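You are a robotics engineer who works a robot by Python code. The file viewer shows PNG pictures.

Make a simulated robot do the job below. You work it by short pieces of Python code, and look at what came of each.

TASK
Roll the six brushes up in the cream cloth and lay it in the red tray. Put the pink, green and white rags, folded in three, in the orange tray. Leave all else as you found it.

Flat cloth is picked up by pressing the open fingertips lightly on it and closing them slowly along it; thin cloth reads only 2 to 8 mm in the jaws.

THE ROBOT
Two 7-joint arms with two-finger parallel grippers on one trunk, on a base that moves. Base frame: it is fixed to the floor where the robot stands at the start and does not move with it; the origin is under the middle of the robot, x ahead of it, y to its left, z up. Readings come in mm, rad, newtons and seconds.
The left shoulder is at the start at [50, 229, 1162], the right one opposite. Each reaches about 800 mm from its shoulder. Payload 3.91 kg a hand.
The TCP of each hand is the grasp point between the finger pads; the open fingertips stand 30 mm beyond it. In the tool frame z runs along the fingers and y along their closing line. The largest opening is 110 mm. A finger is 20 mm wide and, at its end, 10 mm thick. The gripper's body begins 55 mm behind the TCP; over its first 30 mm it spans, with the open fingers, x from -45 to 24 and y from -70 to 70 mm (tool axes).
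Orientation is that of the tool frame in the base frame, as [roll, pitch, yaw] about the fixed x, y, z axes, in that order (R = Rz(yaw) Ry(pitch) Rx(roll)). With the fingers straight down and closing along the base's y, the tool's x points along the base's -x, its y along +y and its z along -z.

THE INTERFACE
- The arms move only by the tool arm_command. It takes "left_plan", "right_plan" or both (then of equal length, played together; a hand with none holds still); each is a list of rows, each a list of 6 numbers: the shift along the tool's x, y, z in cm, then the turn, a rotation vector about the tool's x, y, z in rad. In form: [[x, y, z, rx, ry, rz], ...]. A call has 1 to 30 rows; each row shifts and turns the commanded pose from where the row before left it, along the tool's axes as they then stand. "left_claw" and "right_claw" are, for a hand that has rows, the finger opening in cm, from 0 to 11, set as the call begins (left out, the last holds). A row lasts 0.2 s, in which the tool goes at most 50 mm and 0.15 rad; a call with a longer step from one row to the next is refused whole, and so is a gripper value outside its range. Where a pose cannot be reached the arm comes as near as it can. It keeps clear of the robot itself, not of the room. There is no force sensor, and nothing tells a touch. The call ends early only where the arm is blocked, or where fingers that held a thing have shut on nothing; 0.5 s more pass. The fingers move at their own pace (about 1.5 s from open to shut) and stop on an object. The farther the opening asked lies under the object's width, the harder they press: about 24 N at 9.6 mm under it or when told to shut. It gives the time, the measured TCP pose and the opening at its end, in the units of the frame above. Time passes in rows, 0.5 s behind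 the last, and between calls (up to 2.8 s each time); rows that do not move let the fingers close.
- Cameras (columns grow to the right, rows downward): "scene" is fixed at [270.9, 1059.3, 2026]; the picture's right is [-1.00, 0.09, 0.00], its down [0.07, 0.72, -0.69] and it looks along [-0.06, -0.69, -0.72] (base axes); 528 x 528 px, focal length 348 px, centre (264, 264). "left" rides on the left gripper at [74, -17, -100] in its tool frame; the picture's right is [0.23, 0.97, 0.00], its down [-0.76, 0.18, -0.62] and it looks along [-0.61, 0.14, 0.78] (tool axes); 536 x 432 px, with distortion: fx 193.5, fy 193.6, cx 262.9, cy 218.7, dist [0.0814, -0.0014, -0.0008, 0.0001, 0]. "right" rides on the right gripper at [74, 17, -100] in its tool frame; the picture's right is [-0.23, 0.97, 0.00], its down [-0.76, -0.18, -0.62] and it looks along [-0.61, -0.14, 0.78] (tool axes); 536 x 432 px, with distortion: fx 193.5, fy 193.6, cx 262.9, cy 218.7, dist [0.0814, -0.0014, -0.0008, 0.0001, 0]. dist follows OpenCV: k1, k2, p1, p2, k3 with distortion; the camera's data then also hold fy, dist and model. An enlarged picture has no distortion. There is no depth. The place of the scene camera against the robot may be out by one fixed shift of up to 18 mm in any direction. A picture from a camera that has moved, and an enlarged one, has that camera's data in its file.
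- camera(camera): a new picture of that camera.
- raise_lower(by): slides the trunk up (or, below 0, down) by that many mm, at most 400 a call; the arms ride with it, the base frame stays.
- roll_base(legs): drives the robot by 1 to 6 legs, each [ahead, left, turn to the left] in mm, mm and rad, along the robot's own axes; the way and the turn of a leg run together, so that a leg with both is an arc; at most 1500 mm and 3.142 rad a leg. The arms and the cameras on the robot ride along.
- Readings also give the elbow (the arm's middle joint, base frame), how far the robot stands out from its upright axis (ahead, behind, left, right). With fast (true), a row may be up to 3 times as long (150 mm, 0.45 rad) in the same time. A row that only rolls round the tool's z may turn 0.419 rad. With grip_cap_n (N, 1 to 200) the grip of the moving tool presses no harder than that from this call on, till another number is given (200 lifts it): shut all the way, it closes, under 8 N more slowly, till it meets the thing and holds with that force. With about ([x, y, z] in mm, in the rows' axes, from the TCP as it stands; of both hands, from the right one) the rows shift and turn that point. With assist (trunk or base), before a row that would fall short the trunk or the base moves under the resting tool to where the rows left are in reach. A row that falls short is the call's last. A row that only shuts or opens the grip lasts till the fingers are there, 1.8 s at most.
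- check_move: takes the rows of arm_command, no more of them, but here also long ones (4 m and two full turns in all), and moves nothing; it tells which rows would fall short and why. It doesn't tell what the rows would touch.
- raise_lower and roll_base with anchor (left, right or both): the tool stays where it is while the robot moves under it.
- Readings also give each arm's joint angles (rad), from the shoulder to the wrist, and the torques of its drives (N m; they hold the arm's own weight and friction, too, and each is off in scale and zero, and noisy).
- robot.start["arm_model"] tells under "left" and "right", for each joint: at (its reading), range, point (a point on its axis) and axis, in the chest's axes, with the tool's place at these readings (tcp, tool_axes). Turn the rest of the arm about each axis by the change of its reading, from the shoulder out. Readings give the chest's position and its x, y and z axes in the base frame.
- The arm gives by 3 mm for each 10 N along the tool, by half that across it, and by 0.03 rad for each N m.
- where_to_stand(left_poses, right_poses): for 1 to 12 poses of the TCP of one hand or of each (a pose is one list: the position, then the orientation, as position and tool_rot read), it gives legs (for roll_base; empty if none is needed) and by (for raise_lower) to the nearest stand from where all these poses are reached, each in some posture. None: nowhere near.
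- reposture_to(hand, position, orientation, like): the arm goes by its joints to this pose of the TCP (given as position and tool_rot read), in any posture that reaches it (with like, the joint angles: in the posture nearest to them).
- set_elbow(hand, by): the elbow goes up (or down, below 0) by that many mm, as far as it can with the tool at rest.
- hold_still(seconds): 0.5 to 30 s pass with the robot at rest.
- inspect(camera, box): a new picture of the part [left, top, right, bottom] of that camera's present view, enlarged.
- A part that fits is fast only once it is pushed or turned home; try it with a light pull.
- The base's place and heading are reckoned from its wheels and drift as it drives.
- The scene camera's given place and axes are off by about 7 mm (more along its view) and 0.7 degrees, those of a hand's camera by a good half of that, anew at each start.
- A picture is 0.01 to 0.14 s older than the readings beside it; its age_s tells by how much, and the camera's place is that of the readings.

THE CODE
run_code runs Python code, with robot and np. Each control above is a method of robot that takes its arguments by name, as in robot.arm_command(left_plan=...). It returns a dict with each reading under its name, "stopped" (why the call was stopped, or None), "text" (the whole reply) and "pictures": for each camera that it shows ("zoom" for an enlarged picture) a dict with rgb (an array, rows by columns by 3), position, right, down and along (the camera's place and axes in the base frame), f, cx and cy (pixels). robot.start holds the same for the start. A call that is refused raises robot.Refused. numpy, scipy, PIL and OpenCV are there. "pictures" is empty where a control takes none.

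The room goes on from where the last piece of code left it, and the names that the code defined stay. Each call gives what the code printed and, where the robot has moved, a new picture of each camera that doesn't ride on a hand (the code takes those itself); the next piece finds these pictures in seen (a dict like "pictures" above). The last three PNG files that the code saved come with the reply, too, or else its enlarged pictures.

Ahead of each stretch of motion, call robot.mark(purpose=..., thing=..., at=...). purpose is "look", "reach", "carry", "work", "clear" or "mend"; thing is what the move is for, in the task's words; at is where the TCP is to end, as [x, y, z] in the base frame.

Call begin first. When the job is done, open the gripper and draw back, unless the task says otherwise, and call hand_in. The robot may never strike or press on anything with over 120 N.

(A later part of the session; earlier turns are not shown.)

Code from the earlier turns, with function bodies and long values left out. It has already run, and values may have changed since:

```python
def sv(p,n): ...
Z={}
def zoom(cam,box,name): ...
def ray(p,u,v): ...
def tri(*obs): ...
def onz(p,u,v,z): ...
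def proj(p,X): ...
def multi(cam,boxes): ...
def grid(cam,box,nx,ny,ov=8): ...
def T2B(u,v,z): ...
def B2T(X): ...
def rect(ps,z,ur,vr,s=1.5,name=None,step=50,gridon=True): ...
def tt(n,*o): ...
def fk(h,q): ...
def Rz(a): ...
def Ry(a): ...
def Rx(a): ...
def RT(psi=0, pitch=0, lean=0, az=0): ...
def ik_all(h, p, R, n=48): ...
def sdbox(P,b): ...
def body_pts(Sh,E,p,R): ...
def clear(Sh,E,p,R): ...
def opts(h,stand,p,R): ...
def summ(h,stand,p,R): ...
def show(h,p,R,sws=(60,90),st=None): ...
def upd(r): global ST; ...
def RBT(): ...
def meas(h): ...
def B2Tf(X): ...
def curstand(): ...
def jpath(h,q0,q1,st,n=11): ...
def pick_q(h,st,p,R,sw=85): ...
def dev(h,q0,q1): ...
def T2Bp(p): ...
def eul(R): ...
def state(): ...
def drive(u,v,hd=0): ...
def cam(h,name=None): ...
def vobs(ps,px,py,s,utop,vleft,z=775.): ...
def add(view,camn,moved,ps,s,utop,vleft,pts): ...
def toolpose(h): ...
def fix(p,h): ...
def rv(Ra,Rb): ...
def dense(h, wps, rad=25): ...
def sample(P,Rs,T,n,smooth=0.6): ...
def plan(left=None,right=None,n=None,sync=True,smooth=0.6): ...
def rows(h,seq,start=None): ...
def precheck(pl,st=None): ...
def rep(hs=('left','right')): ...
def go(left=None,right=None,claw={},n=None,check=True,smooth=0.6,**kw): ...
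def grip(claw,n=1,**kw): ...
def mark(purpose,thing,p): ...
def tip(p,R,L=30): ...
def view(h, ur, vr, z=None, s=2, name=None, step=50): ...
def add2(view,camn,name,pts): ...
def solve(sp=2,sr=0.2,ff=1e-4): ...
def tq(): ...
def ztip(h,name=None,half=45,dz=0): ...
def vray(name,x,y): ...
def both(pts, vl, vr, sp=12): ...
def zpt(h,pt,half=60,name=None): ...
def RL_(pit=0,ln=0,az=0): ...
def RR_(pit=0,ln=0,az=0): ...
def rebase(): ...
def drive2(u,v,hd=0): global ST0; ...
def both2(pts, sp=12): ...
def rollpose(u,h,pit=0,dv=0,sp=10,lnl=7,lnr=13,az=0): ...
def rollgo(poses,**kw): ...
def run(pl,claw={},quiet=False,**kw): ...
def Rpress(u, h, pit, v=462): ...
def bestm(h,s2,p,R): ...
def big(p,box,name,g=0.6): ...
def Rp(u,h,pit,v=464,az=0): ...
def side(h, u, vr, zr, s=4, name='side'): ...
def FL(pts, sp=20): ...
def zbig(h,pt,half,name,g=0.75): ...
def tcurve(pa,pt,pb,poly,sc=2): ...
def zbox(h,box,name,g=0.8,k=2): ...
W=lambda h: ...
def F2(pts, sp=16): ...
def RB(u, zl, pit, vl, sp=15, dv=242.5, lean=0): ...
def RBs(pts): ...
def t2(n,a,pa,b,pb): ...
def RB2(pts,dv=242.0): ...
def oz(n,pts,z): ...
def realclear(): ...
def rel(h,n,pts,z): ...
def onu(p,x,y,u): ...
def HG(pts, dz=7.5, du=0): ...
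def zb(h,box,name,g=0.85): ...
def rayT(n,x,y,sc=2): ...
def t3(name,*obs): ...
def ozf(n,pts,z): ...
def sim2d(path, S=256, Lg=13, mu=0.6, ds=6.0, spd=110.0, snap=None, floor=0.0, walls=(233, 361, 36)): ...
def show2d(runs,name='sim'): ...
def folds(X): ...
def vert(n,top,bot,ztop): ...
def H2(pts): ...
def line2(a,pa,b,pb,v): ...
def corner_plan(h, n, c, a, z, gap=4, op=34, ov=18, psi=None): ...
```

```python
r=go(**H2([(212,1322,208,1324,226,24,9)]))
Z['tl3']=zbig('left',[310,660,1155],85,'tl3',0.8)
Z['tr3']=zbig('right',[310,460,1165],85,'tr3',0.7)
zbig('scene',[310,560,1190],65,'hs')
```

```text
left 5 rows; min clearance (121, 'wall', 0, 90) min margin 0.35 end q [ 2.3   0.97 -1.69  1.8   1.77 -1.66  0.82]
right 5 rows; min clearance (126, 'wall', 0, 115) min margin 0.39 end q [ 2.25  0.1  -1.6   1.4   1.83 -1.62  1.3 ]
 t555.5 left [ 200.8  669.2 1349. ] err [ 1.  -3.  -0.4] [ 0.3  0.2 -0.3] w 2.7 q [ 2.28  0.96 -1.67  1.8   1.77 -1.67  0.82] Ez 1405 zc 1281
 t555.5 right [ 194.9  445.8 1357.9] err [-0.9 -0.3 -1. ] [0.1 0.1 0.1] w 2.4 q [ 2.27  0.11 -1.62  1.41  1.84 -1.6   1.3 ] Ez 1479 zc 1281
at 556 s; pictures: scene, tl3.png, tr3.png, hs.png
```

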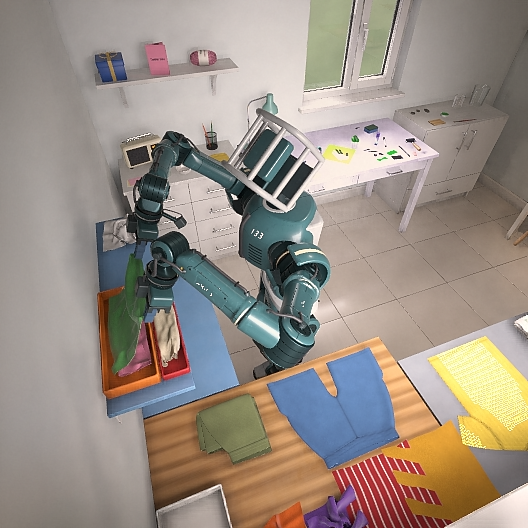

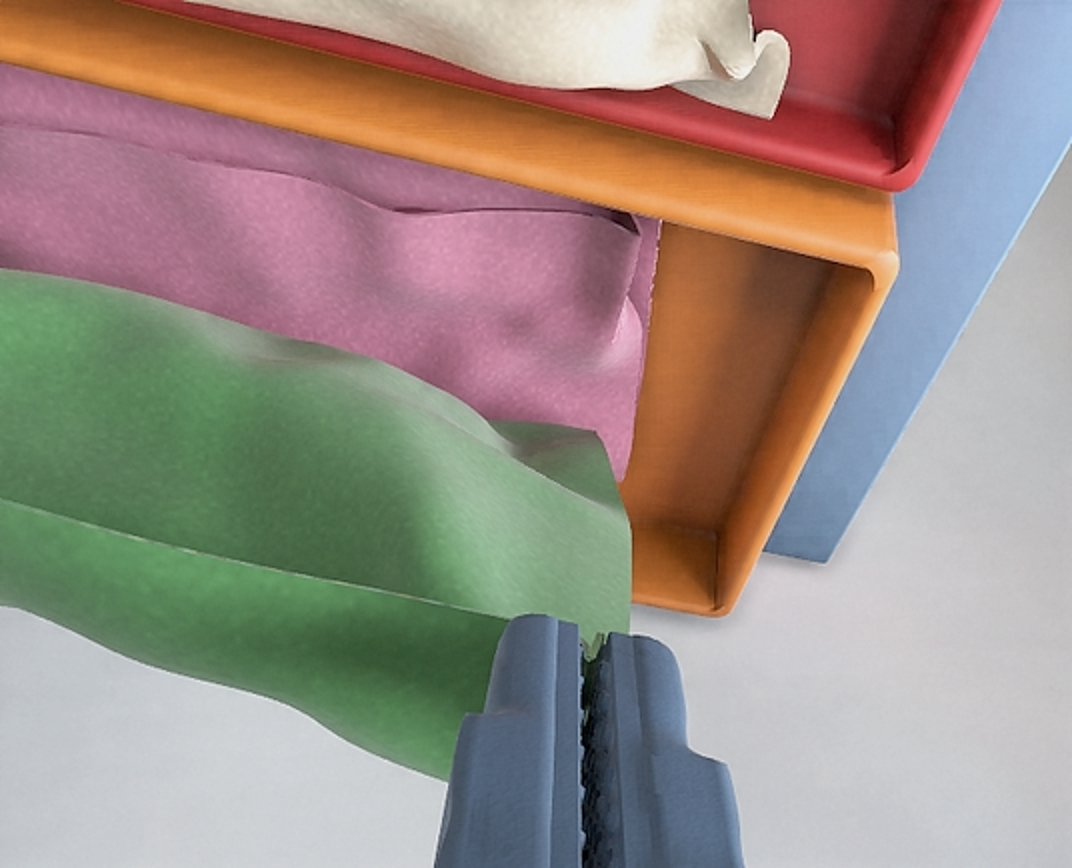

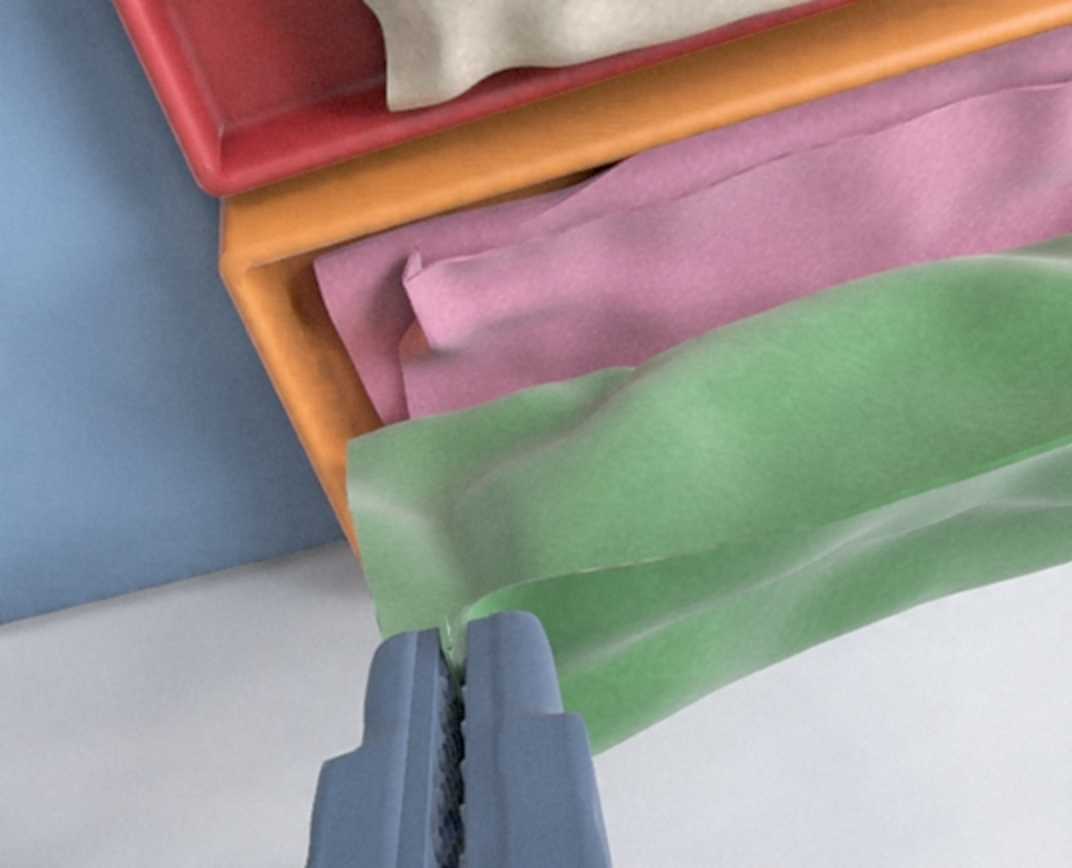

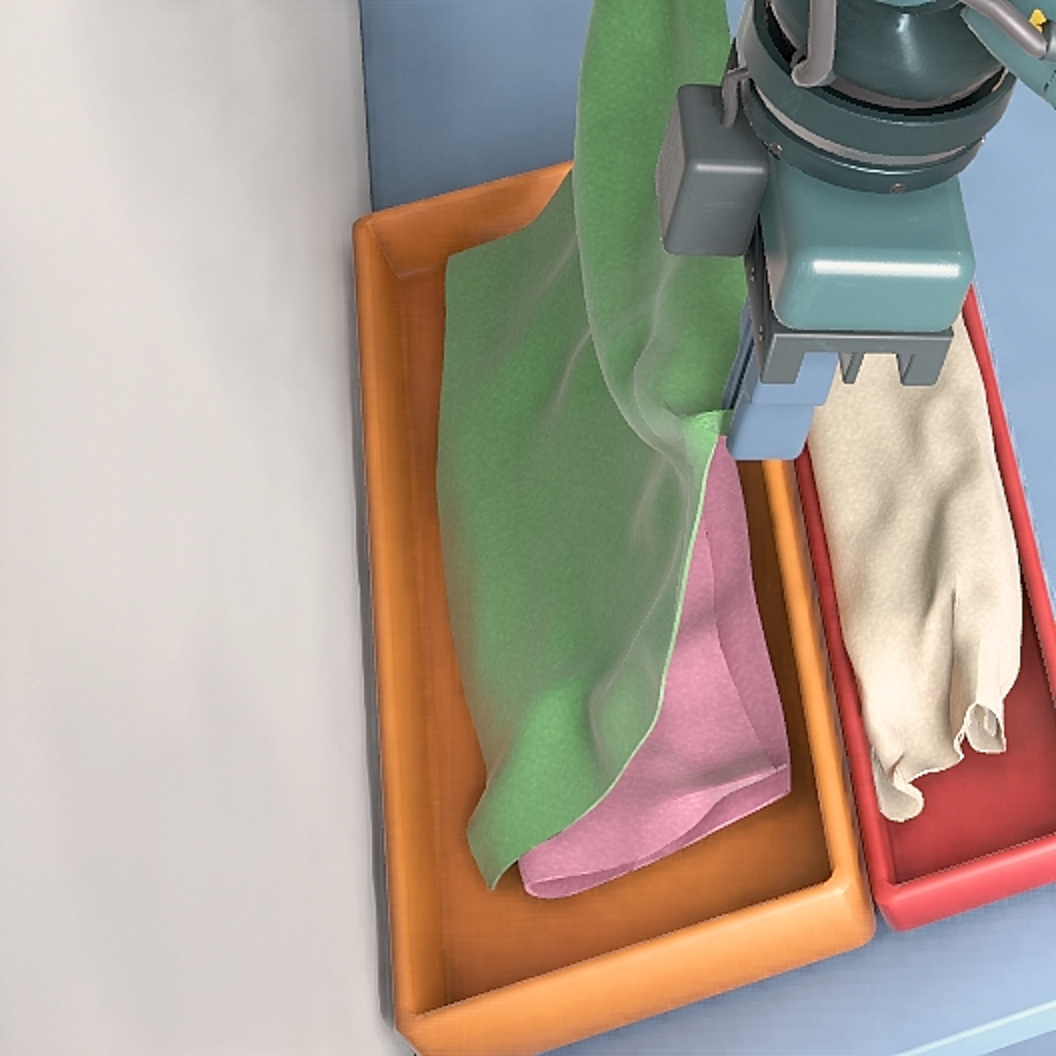

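```python
ozf('hs',[(493,890),(467,832),(487,765),(450,620),(436,480),(448,257)],1152)
zbig('scene',[340,620,1155],20,'hs2',0.7);zbig('scene',[340,470,1155],20,'hs3',0.7)
```

```text
hs (493, 890) [ 341.4  667.5 1152. ]
hs (467, 832) [ 348.2  643.4 1152. ]
hs (487, 765) [ 340.4  620.3 1152. ]
hs (450, 620) [ 349.1  557.8 1152. ]
hs (436, 480) [ 350.8  495.2 1152. ]
hs (448, 257) [ 341.1  388.9 1152. ]
at 556 s; pictures: hs2.png, hs3.png
```

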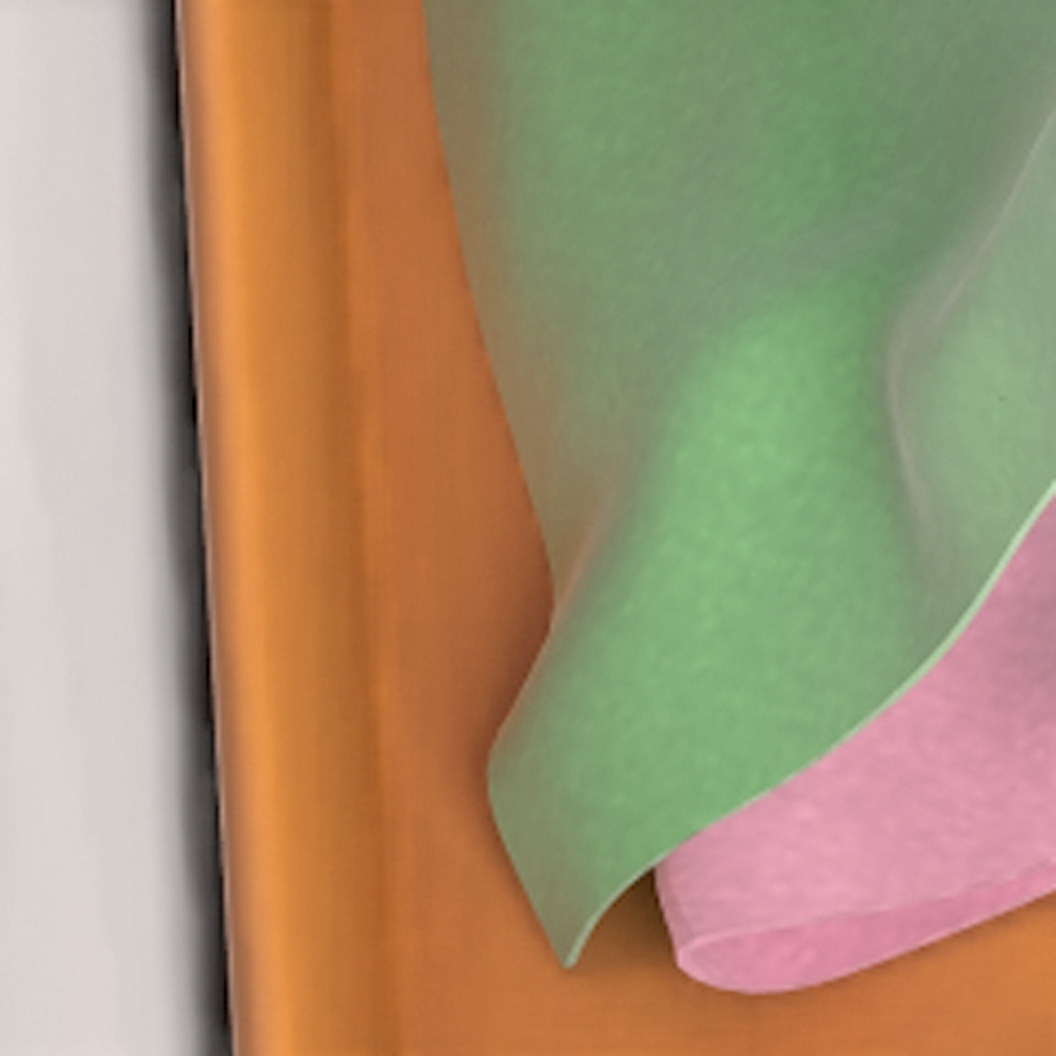

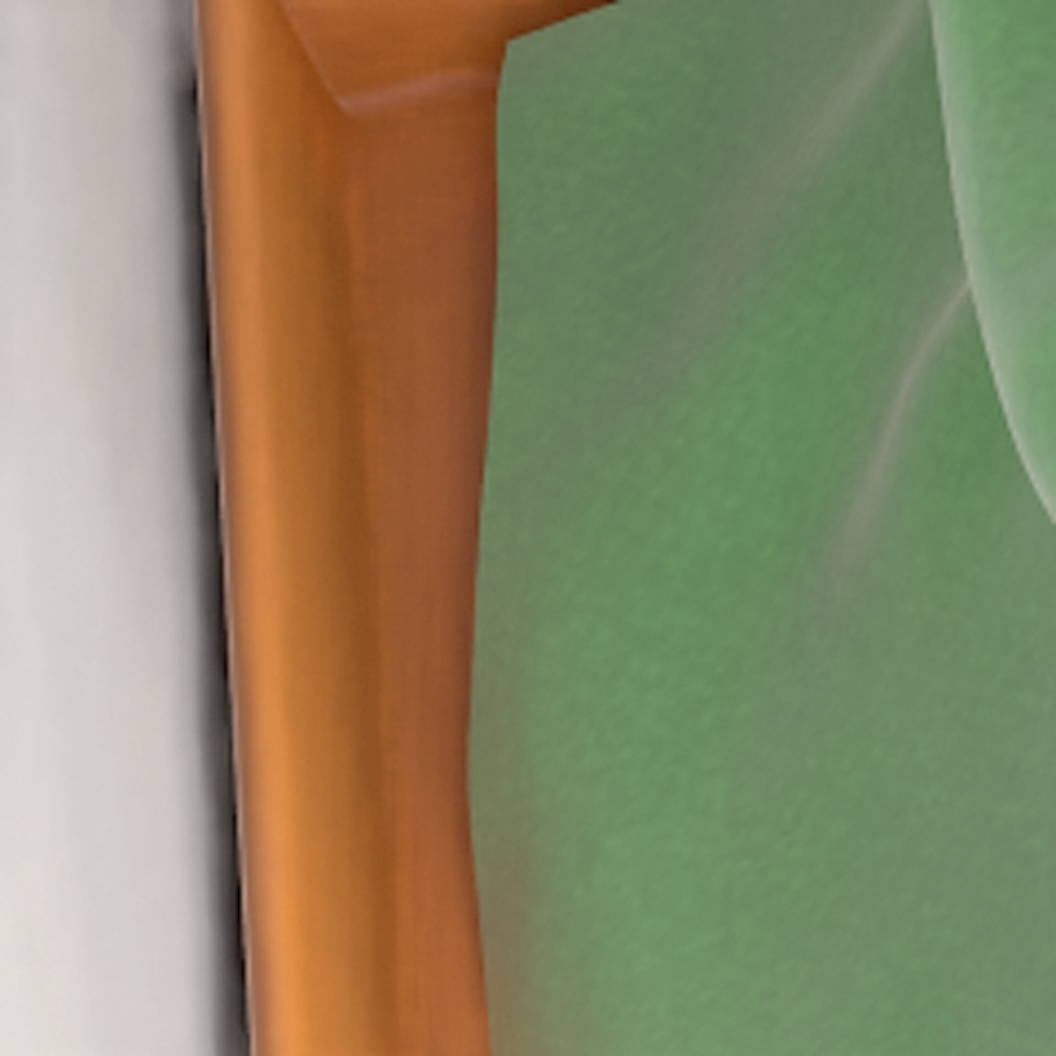

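```python
r=go(**H2([(200,1302,198,1303,226,22,9),(203,1279,202,1279,226,22,8),(254,1284,254,1284,226,23,11)]),smooth=0.4)
Z['tl3']=zbig('left',[290,660,1155],85,'tl3',0.8)
Z['tr3']=zbig('right',[290,460,1165],85,'tr3',0.7)
zbig('scene',[300,560,1190],65,'hs')
```

```text
left 11 rows; min clearance (110, 'wall', 10, 90) min margin 0.35 end q [ 2.13  0.93 -1.65  1.72  1.67 -1.61  0.79]
right 11 rows; min clearance (110, 'wall', 10, 115) min margin 0.40 end q [ 2.17  0.08 -1.69  1.31  1.79 -1.52  1.21]
 t558.6 left [ 243.   668.6 1310.9] err [ 0.7 -3.4 -0.7] [ 0.1  0.6 -0.4] w 2.7 q [ 2.18  0.91 -1.72  1.71  1.71 -1.58  0.78] Ez 1395 zc 1280
 t558.6 right [ 241.9  445.2 1317.2] err [-0.4 -0.8 -1.9] [-0.  -0.2 -0.1] w 2.4 q [ 2.16  0.08 -1.68  1.32  1.78 -1.53  1.22] Ez 1452 zc 1280
at 559 s; pictures: scene, tl3.png, tr3.png, hs.png
```

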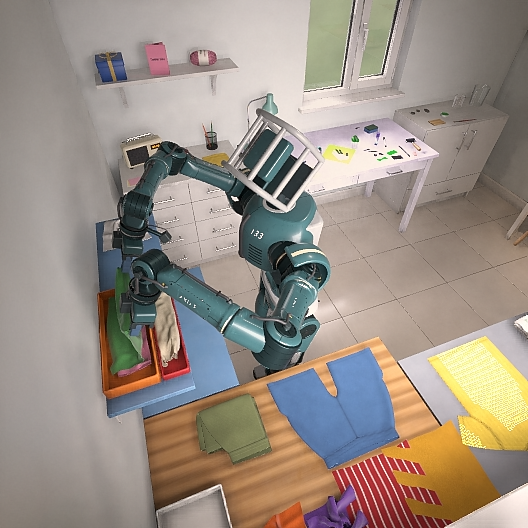

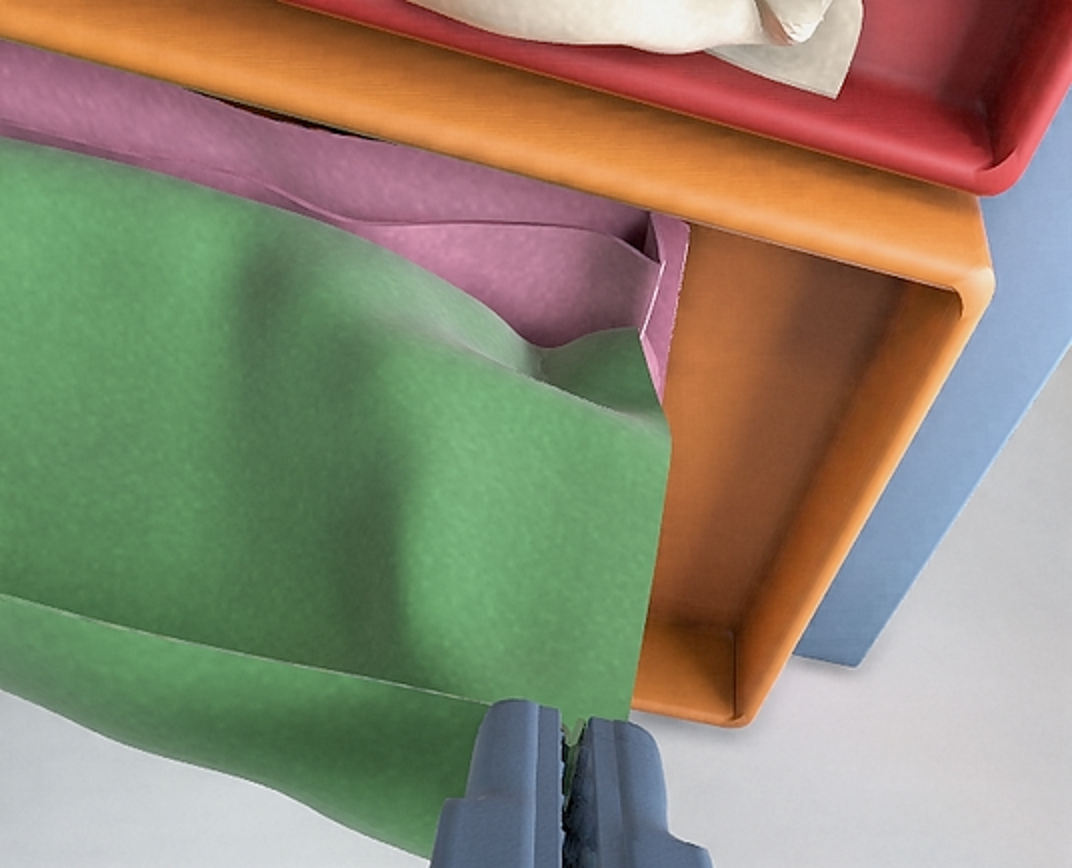

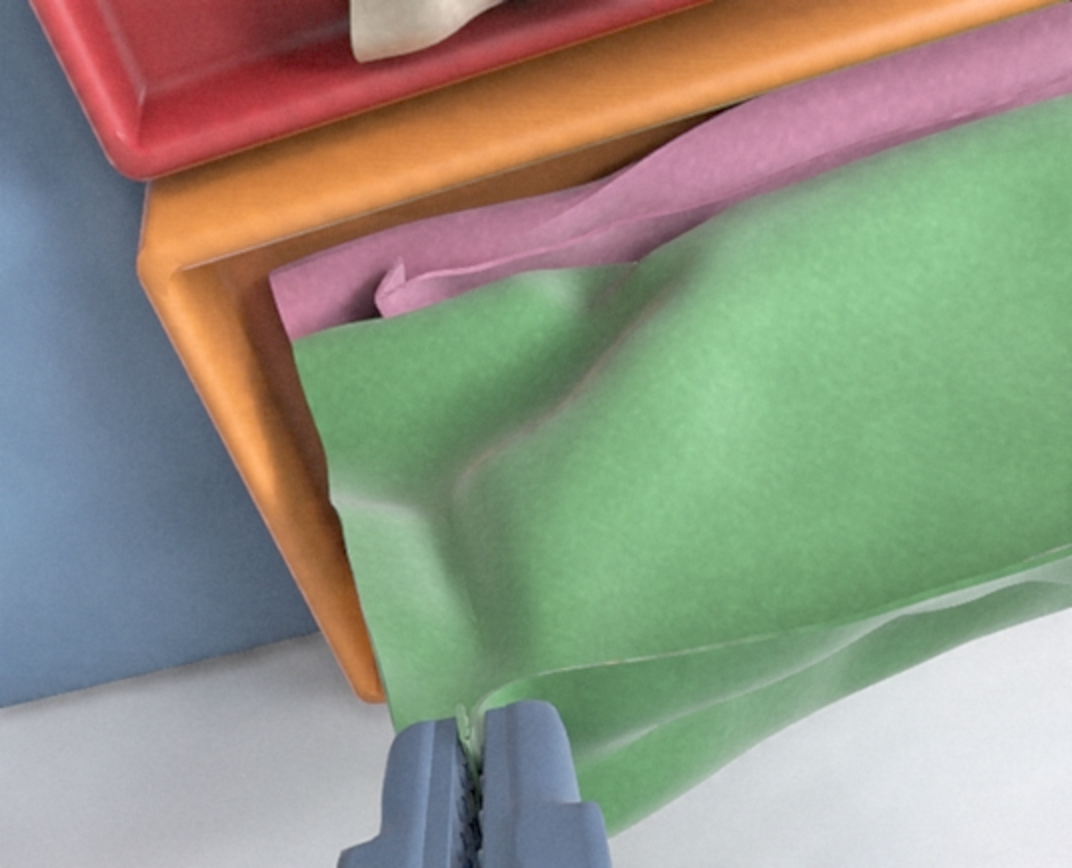

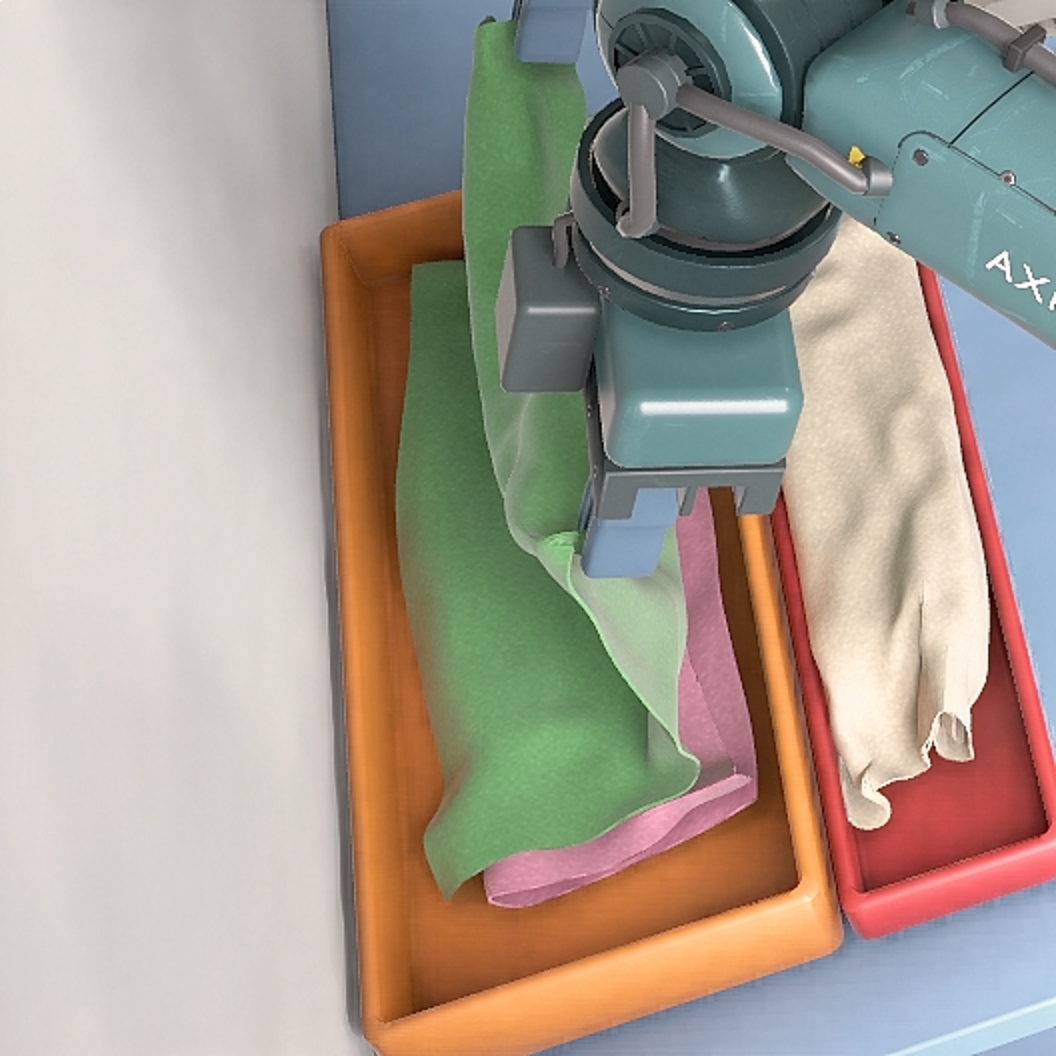

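```python
t3('foldL',('tl3','l',640,332),('hs','s',698,768))
ozf('tl3',[(540,347),(400,258),(200,185),(0,138)],1160);ozf('tr3',[(293,343),(540,268),(640,262),(800,183),(1070,97)],1167)
r=go(**H2([(296,1266,296,1266,226,25,12),(341,1217,341,1217,226,27,11)]),smooth=0.5)
zb('left',[60,0,400,274],'tl3',0.8);zb('right',[140,0,480,274],'tr3',0.7)
zbig('scene',[300,560,1170],65,'hs')
```

```text
foldL [ 257.6  676.8 1166.8] [0.2, 0.2]
tl3 (540, 347) [ 270.4  657.4 1160. ]
tl3 (400, 258) [ 259.8  626.3 1160. ]
tl3 (200, 185) [ 256.3  587.  1160. ]
tl3 (0, 138) [ 257.6  549.6 1160. ]
tr3 (293, 343) [ 257.6  411.2 1167. ]
tr3 (540, 268) [ 255.9  465.7 1167. ]
tr3 (640, 262) [ 260.   486.1 1167. ]
tr3 (800, 183) [ 253.2  518.1 1167. ]
tr3 (1070, 97) [ 251.   567.4 1167. ]
left 10 rows; min clearance (29, 'wall', 9, 95) min margin 0.49 end q [ 1.97  0.82 -1.73  1.53  1.53 -1.35  0.71]
right 10 rows; min clearance (29, 'wall', 9, 115) min margin 0.40 end q [ 2.02 -0.   -1.81  1.1   1.66 -1.34  1.09]
 t561.6 left [ 327.6  668.2 1242. ] err [ 0.2 -3.8 -1.7] [ 0.1  0.4 -0.1] w 2.7 q [ 2.02  0.81 -1.81  1.52  1.57 -1.32  0.72] Ez 1375 zc 1281
 t561.6 right [ 326.8  446.  1249.7] err [-0.6 -0.  -1.5] [0.  0.1 0.1] w 2.4 q [ 2.    0.01 -1.79  1.1   1.64 -1.35  1.09] Ez 1406 zc 1281
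at 562 s; pictures: scene, tl3.png, tr3.png, hs.png
```

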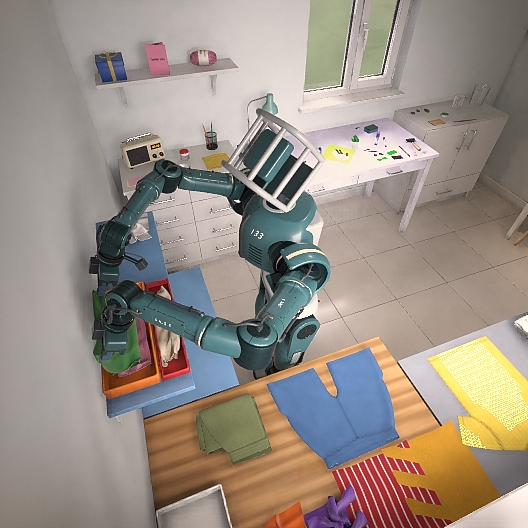

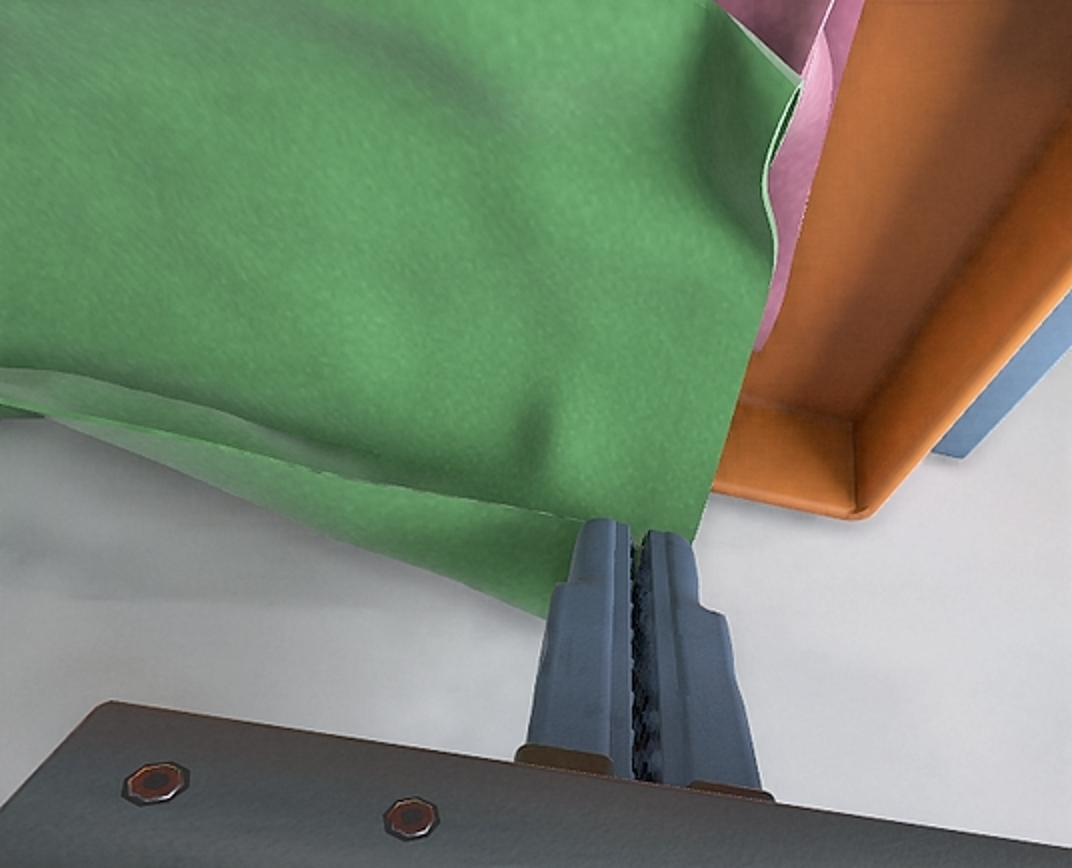

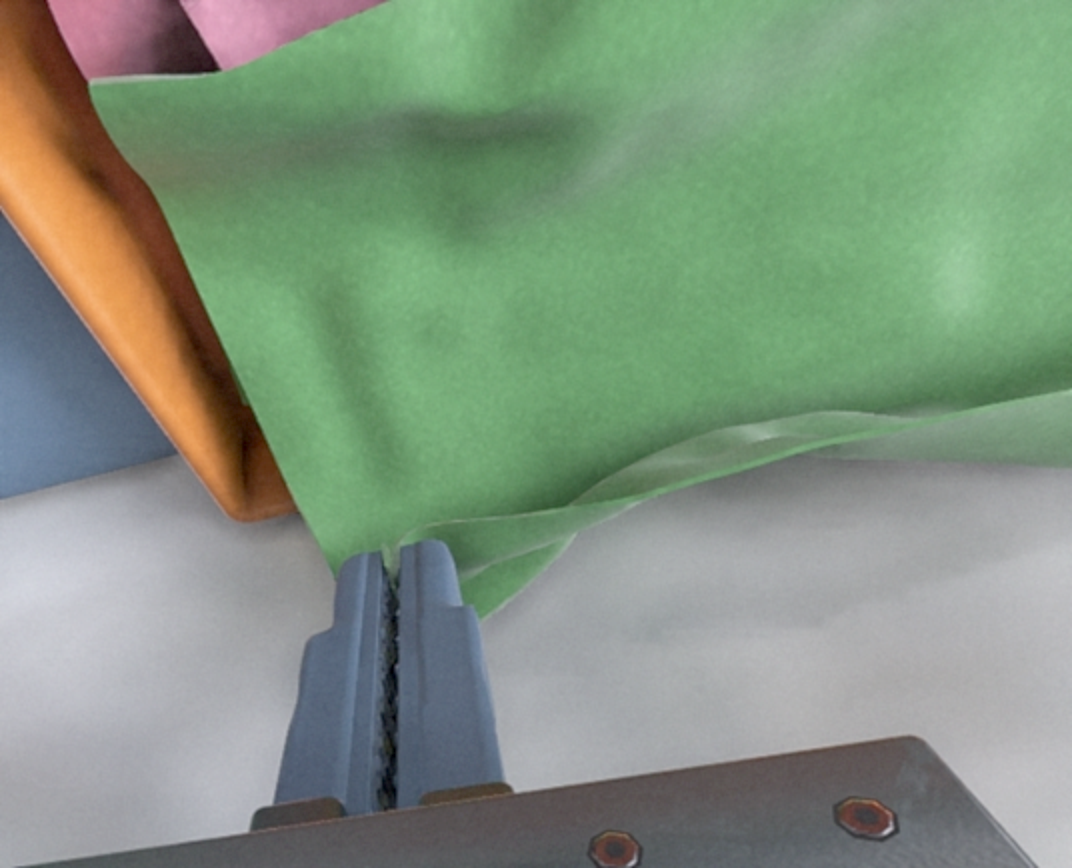

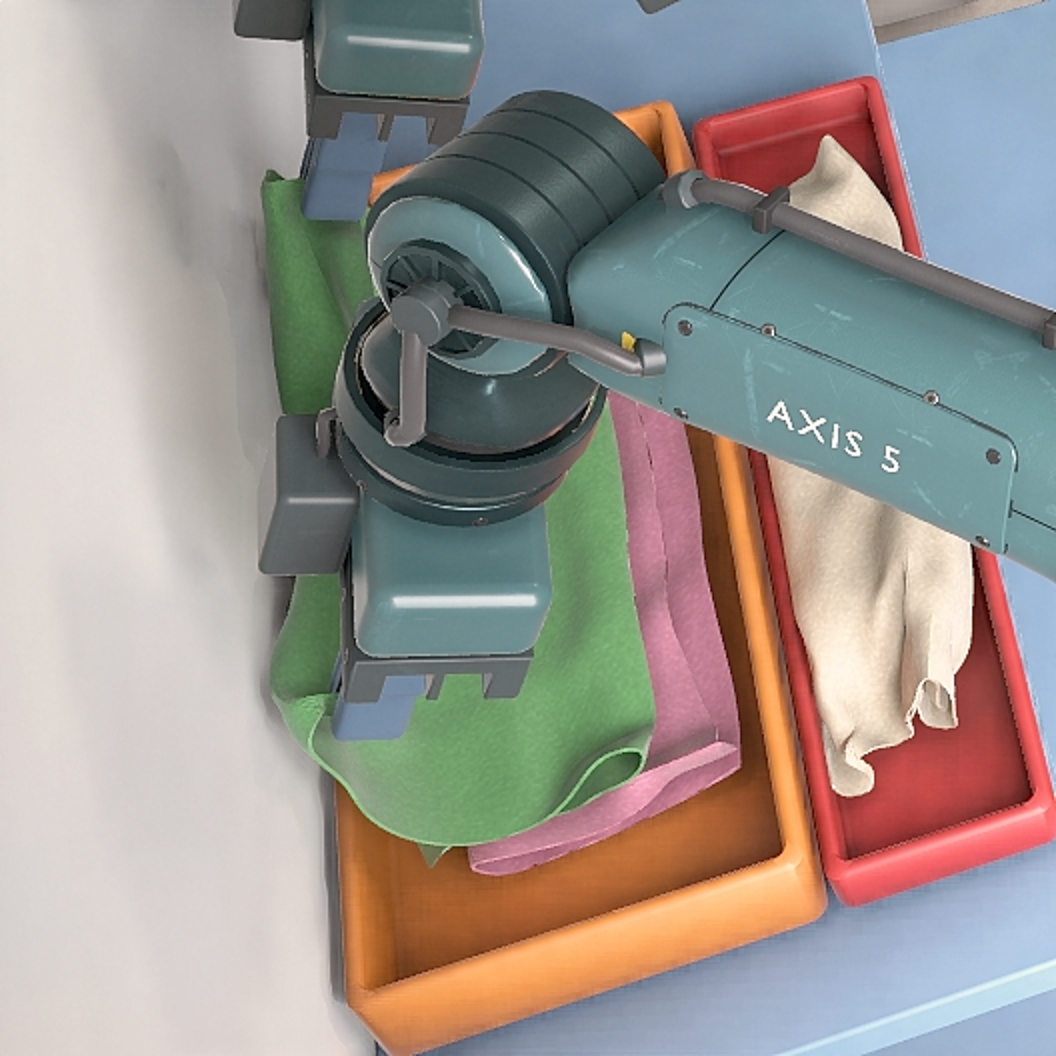

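```python
t3('foldL',('tl3','l',803,85),('hs','s',645,757))
ozf('hs',[(654,700),(636,600),(622,480),(607,400),(432,866)],1170);ozf('tr3',[(90,82),(220,70),(385,0)],1168)
r=go(**H2([(337,1203,337,1203,226,24,9),(308,1188,308,1188,226,16,10),(273,1171,273,1171,226,6,8)]),smooth=0.5)
Z['tl3']=zbig('left',[285,660,1160],85,'tl3',0.8)
Z['tr3']=zbig('right',[285,470,1170],85,'tr3',0.7)
zbig('scene',[300,560,1170],65,'hs')
```

```text
foldL [ 270.7  678.5 1163.8] [0.5, 0.5]
hs (654, 700) [ 267.   641.5 1170. ]
hs (636, 600) [ 268.5  600.4 1170. ]
hs (622, 480) [ 268.  549. 1170.]
hs (607, 400) [ 269.5  512.  1170. ]
hs (432, 866) [ 340.4  677.3 1170. ]
tr3 (90, 82) [ 261.9  414.3 1168. ]
tr3 (220, 70) [ 265.6  435.4 1168. ]
tr3 (385, 0) [ 263.7  463.8 1168. ]
left 9 rows; min clearance (29, 'wall', 0, 100) min margin 0.47 end q [ 2.    0.81 -1.85  1.52  1.79 -1.54  0.68]
right 9 rows; min clearance (29, 'wall', 0, 115) min margin 0.39 end q [ 1.98 -0.01 -1.84  1.09  1.96 -1.48  1.03]
 t563.9 left [ 269.8  668.7 1200.1] err [-0.  -3.3 -0.7] [ 0.3  0.4 -0.2] w 2.7 q [ 1.96  0.8  -1.81  1.51  1.77 -1.57  0.68] Ez 1364 zc 1280
 t563.9 right [ 268.4  445.8 1208.3] err [-1.5 -0.2 -0. ] [0.1 0.1 0. ] w 2.4 q [ 1.92  0.01 -1.74  1.09  1.86 -1.54  1.06] Ez 1383 zc 1280
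at 564 s; pictures: scene, tl3.png, tr3.png, hs.png
```

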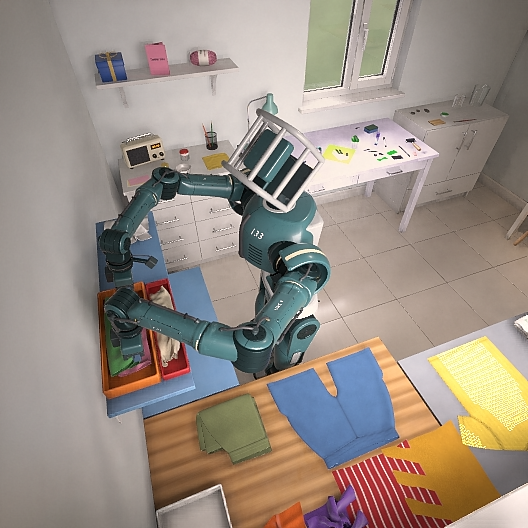

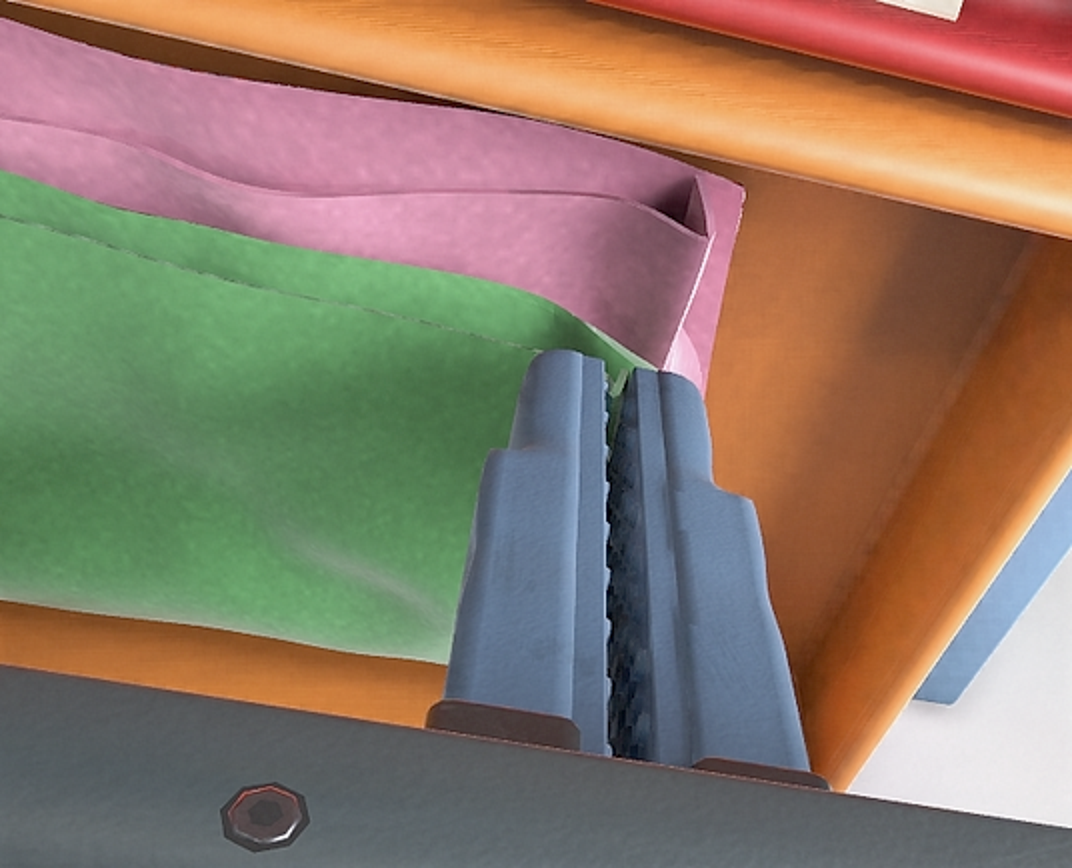

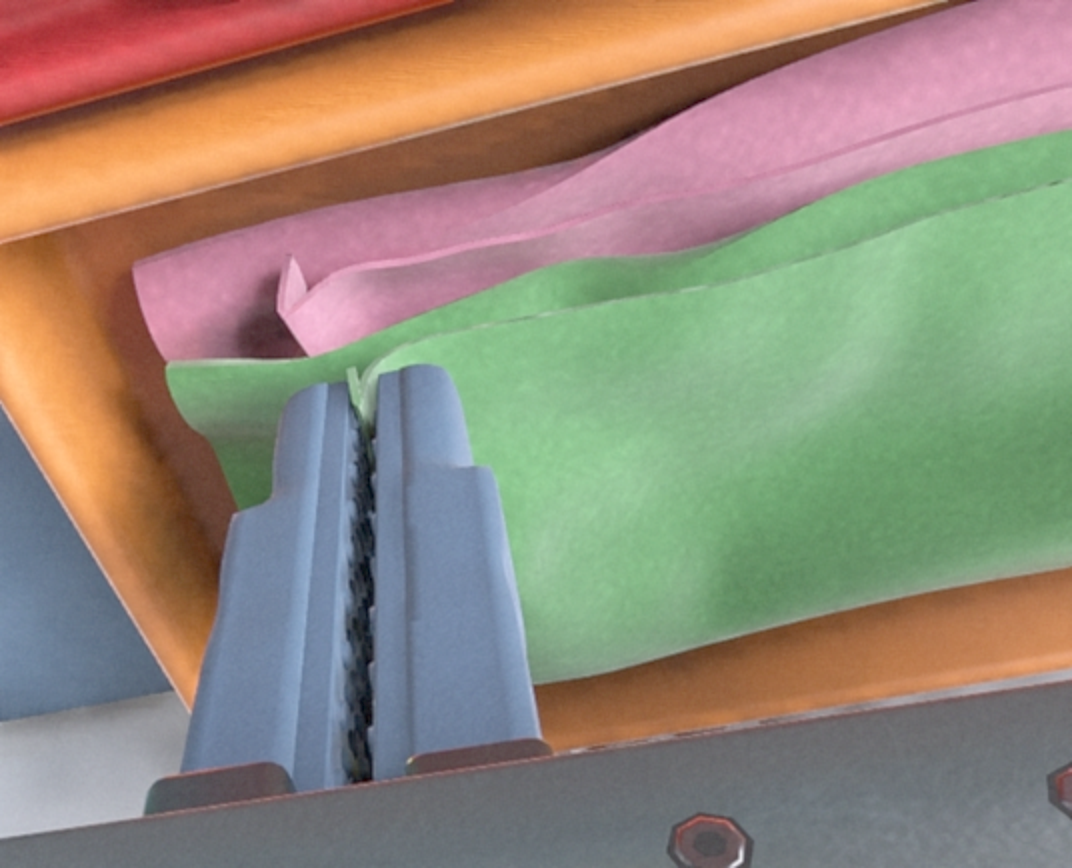

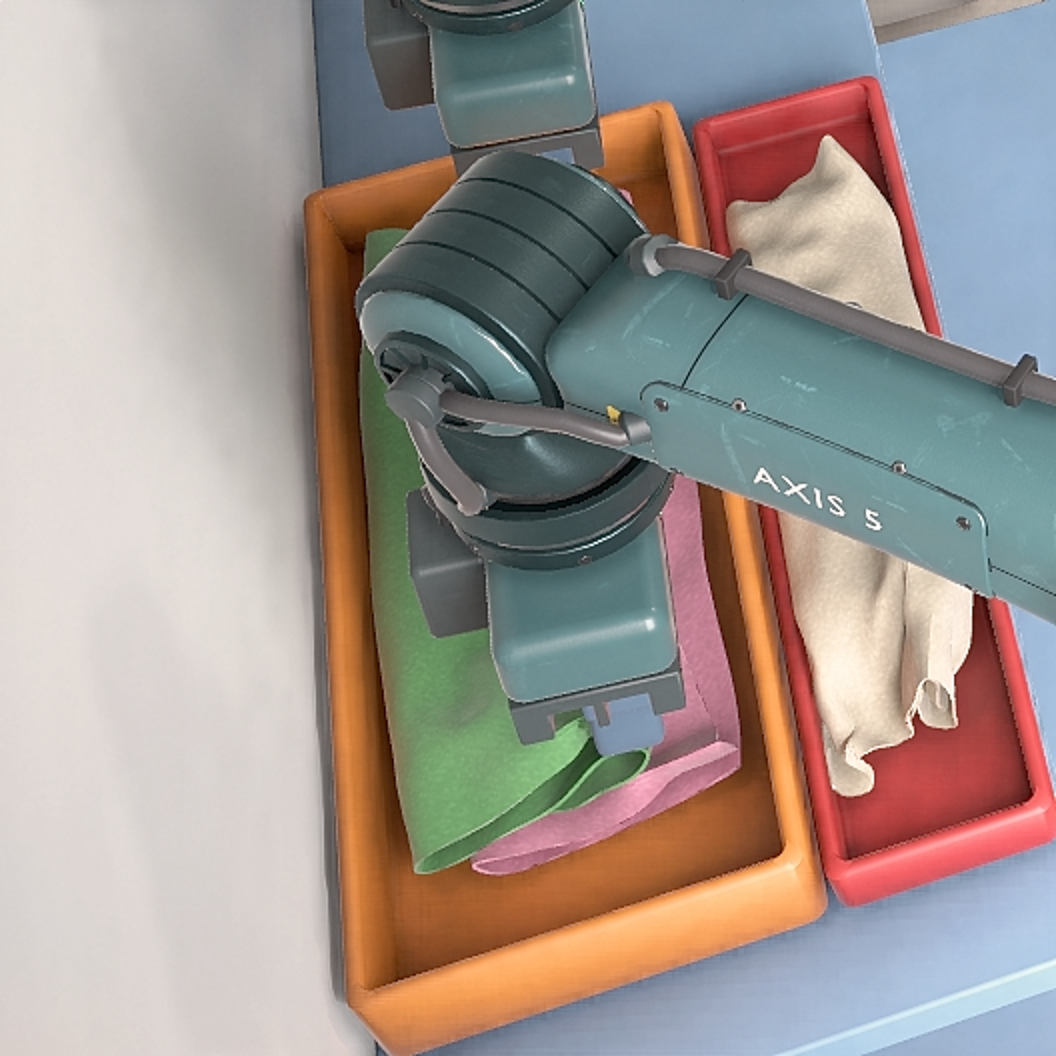

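```python
ozf('hs',[(414,865),(378,650),(362,420),(366,235),(648,757)],1168)
mark('clear','green rag',[130,660,1290])
r=go(**H2([(271,1173,271,1173,232,5,3)]),claw={'left':22,'right':22},n=2,check=False,quiet=True)
r=go(**H2([(270,1200,270,1200,238,6,14),(215,1245,215,1245,230,10,28),(135,1250,135,1250,200,10,36)]),smooth=0.4)
zbig('scene',[300,560,1170],55,'hs')
Z['tl3']=zbig('left',[300,640,1160],60,'tl3',0.8)
Z['tr3']=zbig('right',[300,480,1170],60,'tr3',0.7)
```

```text
hs (414, 865) [ 346.3  673.7 1168. ]
hs (378, 650) [ 353.4  588.8 1168. ]
hs (362, 420) [ 354.3  489.  1168. ]
hs (366, 235) [ 349.1  400.6 1168. ]
hs (648, 757) [ 271.5  660.8 1168. ]
left 7 rows; min clearance (65, 'wall', 0, 95) min margin 0.33 end q [ 2.34  1.04 -1.83  2.03  1.95 -1.68  0.97]
right 7 rows; min clearance (65, 'wall', 0, 110) min margin 0.38 end q [ 2.12  0.11 -1.55  1.58  1.95 -1.63  1.48]
 t566.9 left [ 130.8  656.2 1279.5] err [ 1.  -2.8 -0. ] [ 0.1  0.4 -0.3] w 21.8 q [ 2.24  1.04 -1.72  2.02  1.92 -1.72  0.98] Ez 1386 zc 1280
 t566.9 right [ 129.9  457.9 1285.9] err [ 0.1 -1.1 -1.1] [-0.2  0.  -0.1] w 22.4 q [ 2.16  0.11 -1.59  1.59  1.98 -1.59  1.48] Ez 1452 zc 1280
at 567 s; pictures: scene, hs.png, tl3.png, tr3.png
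```

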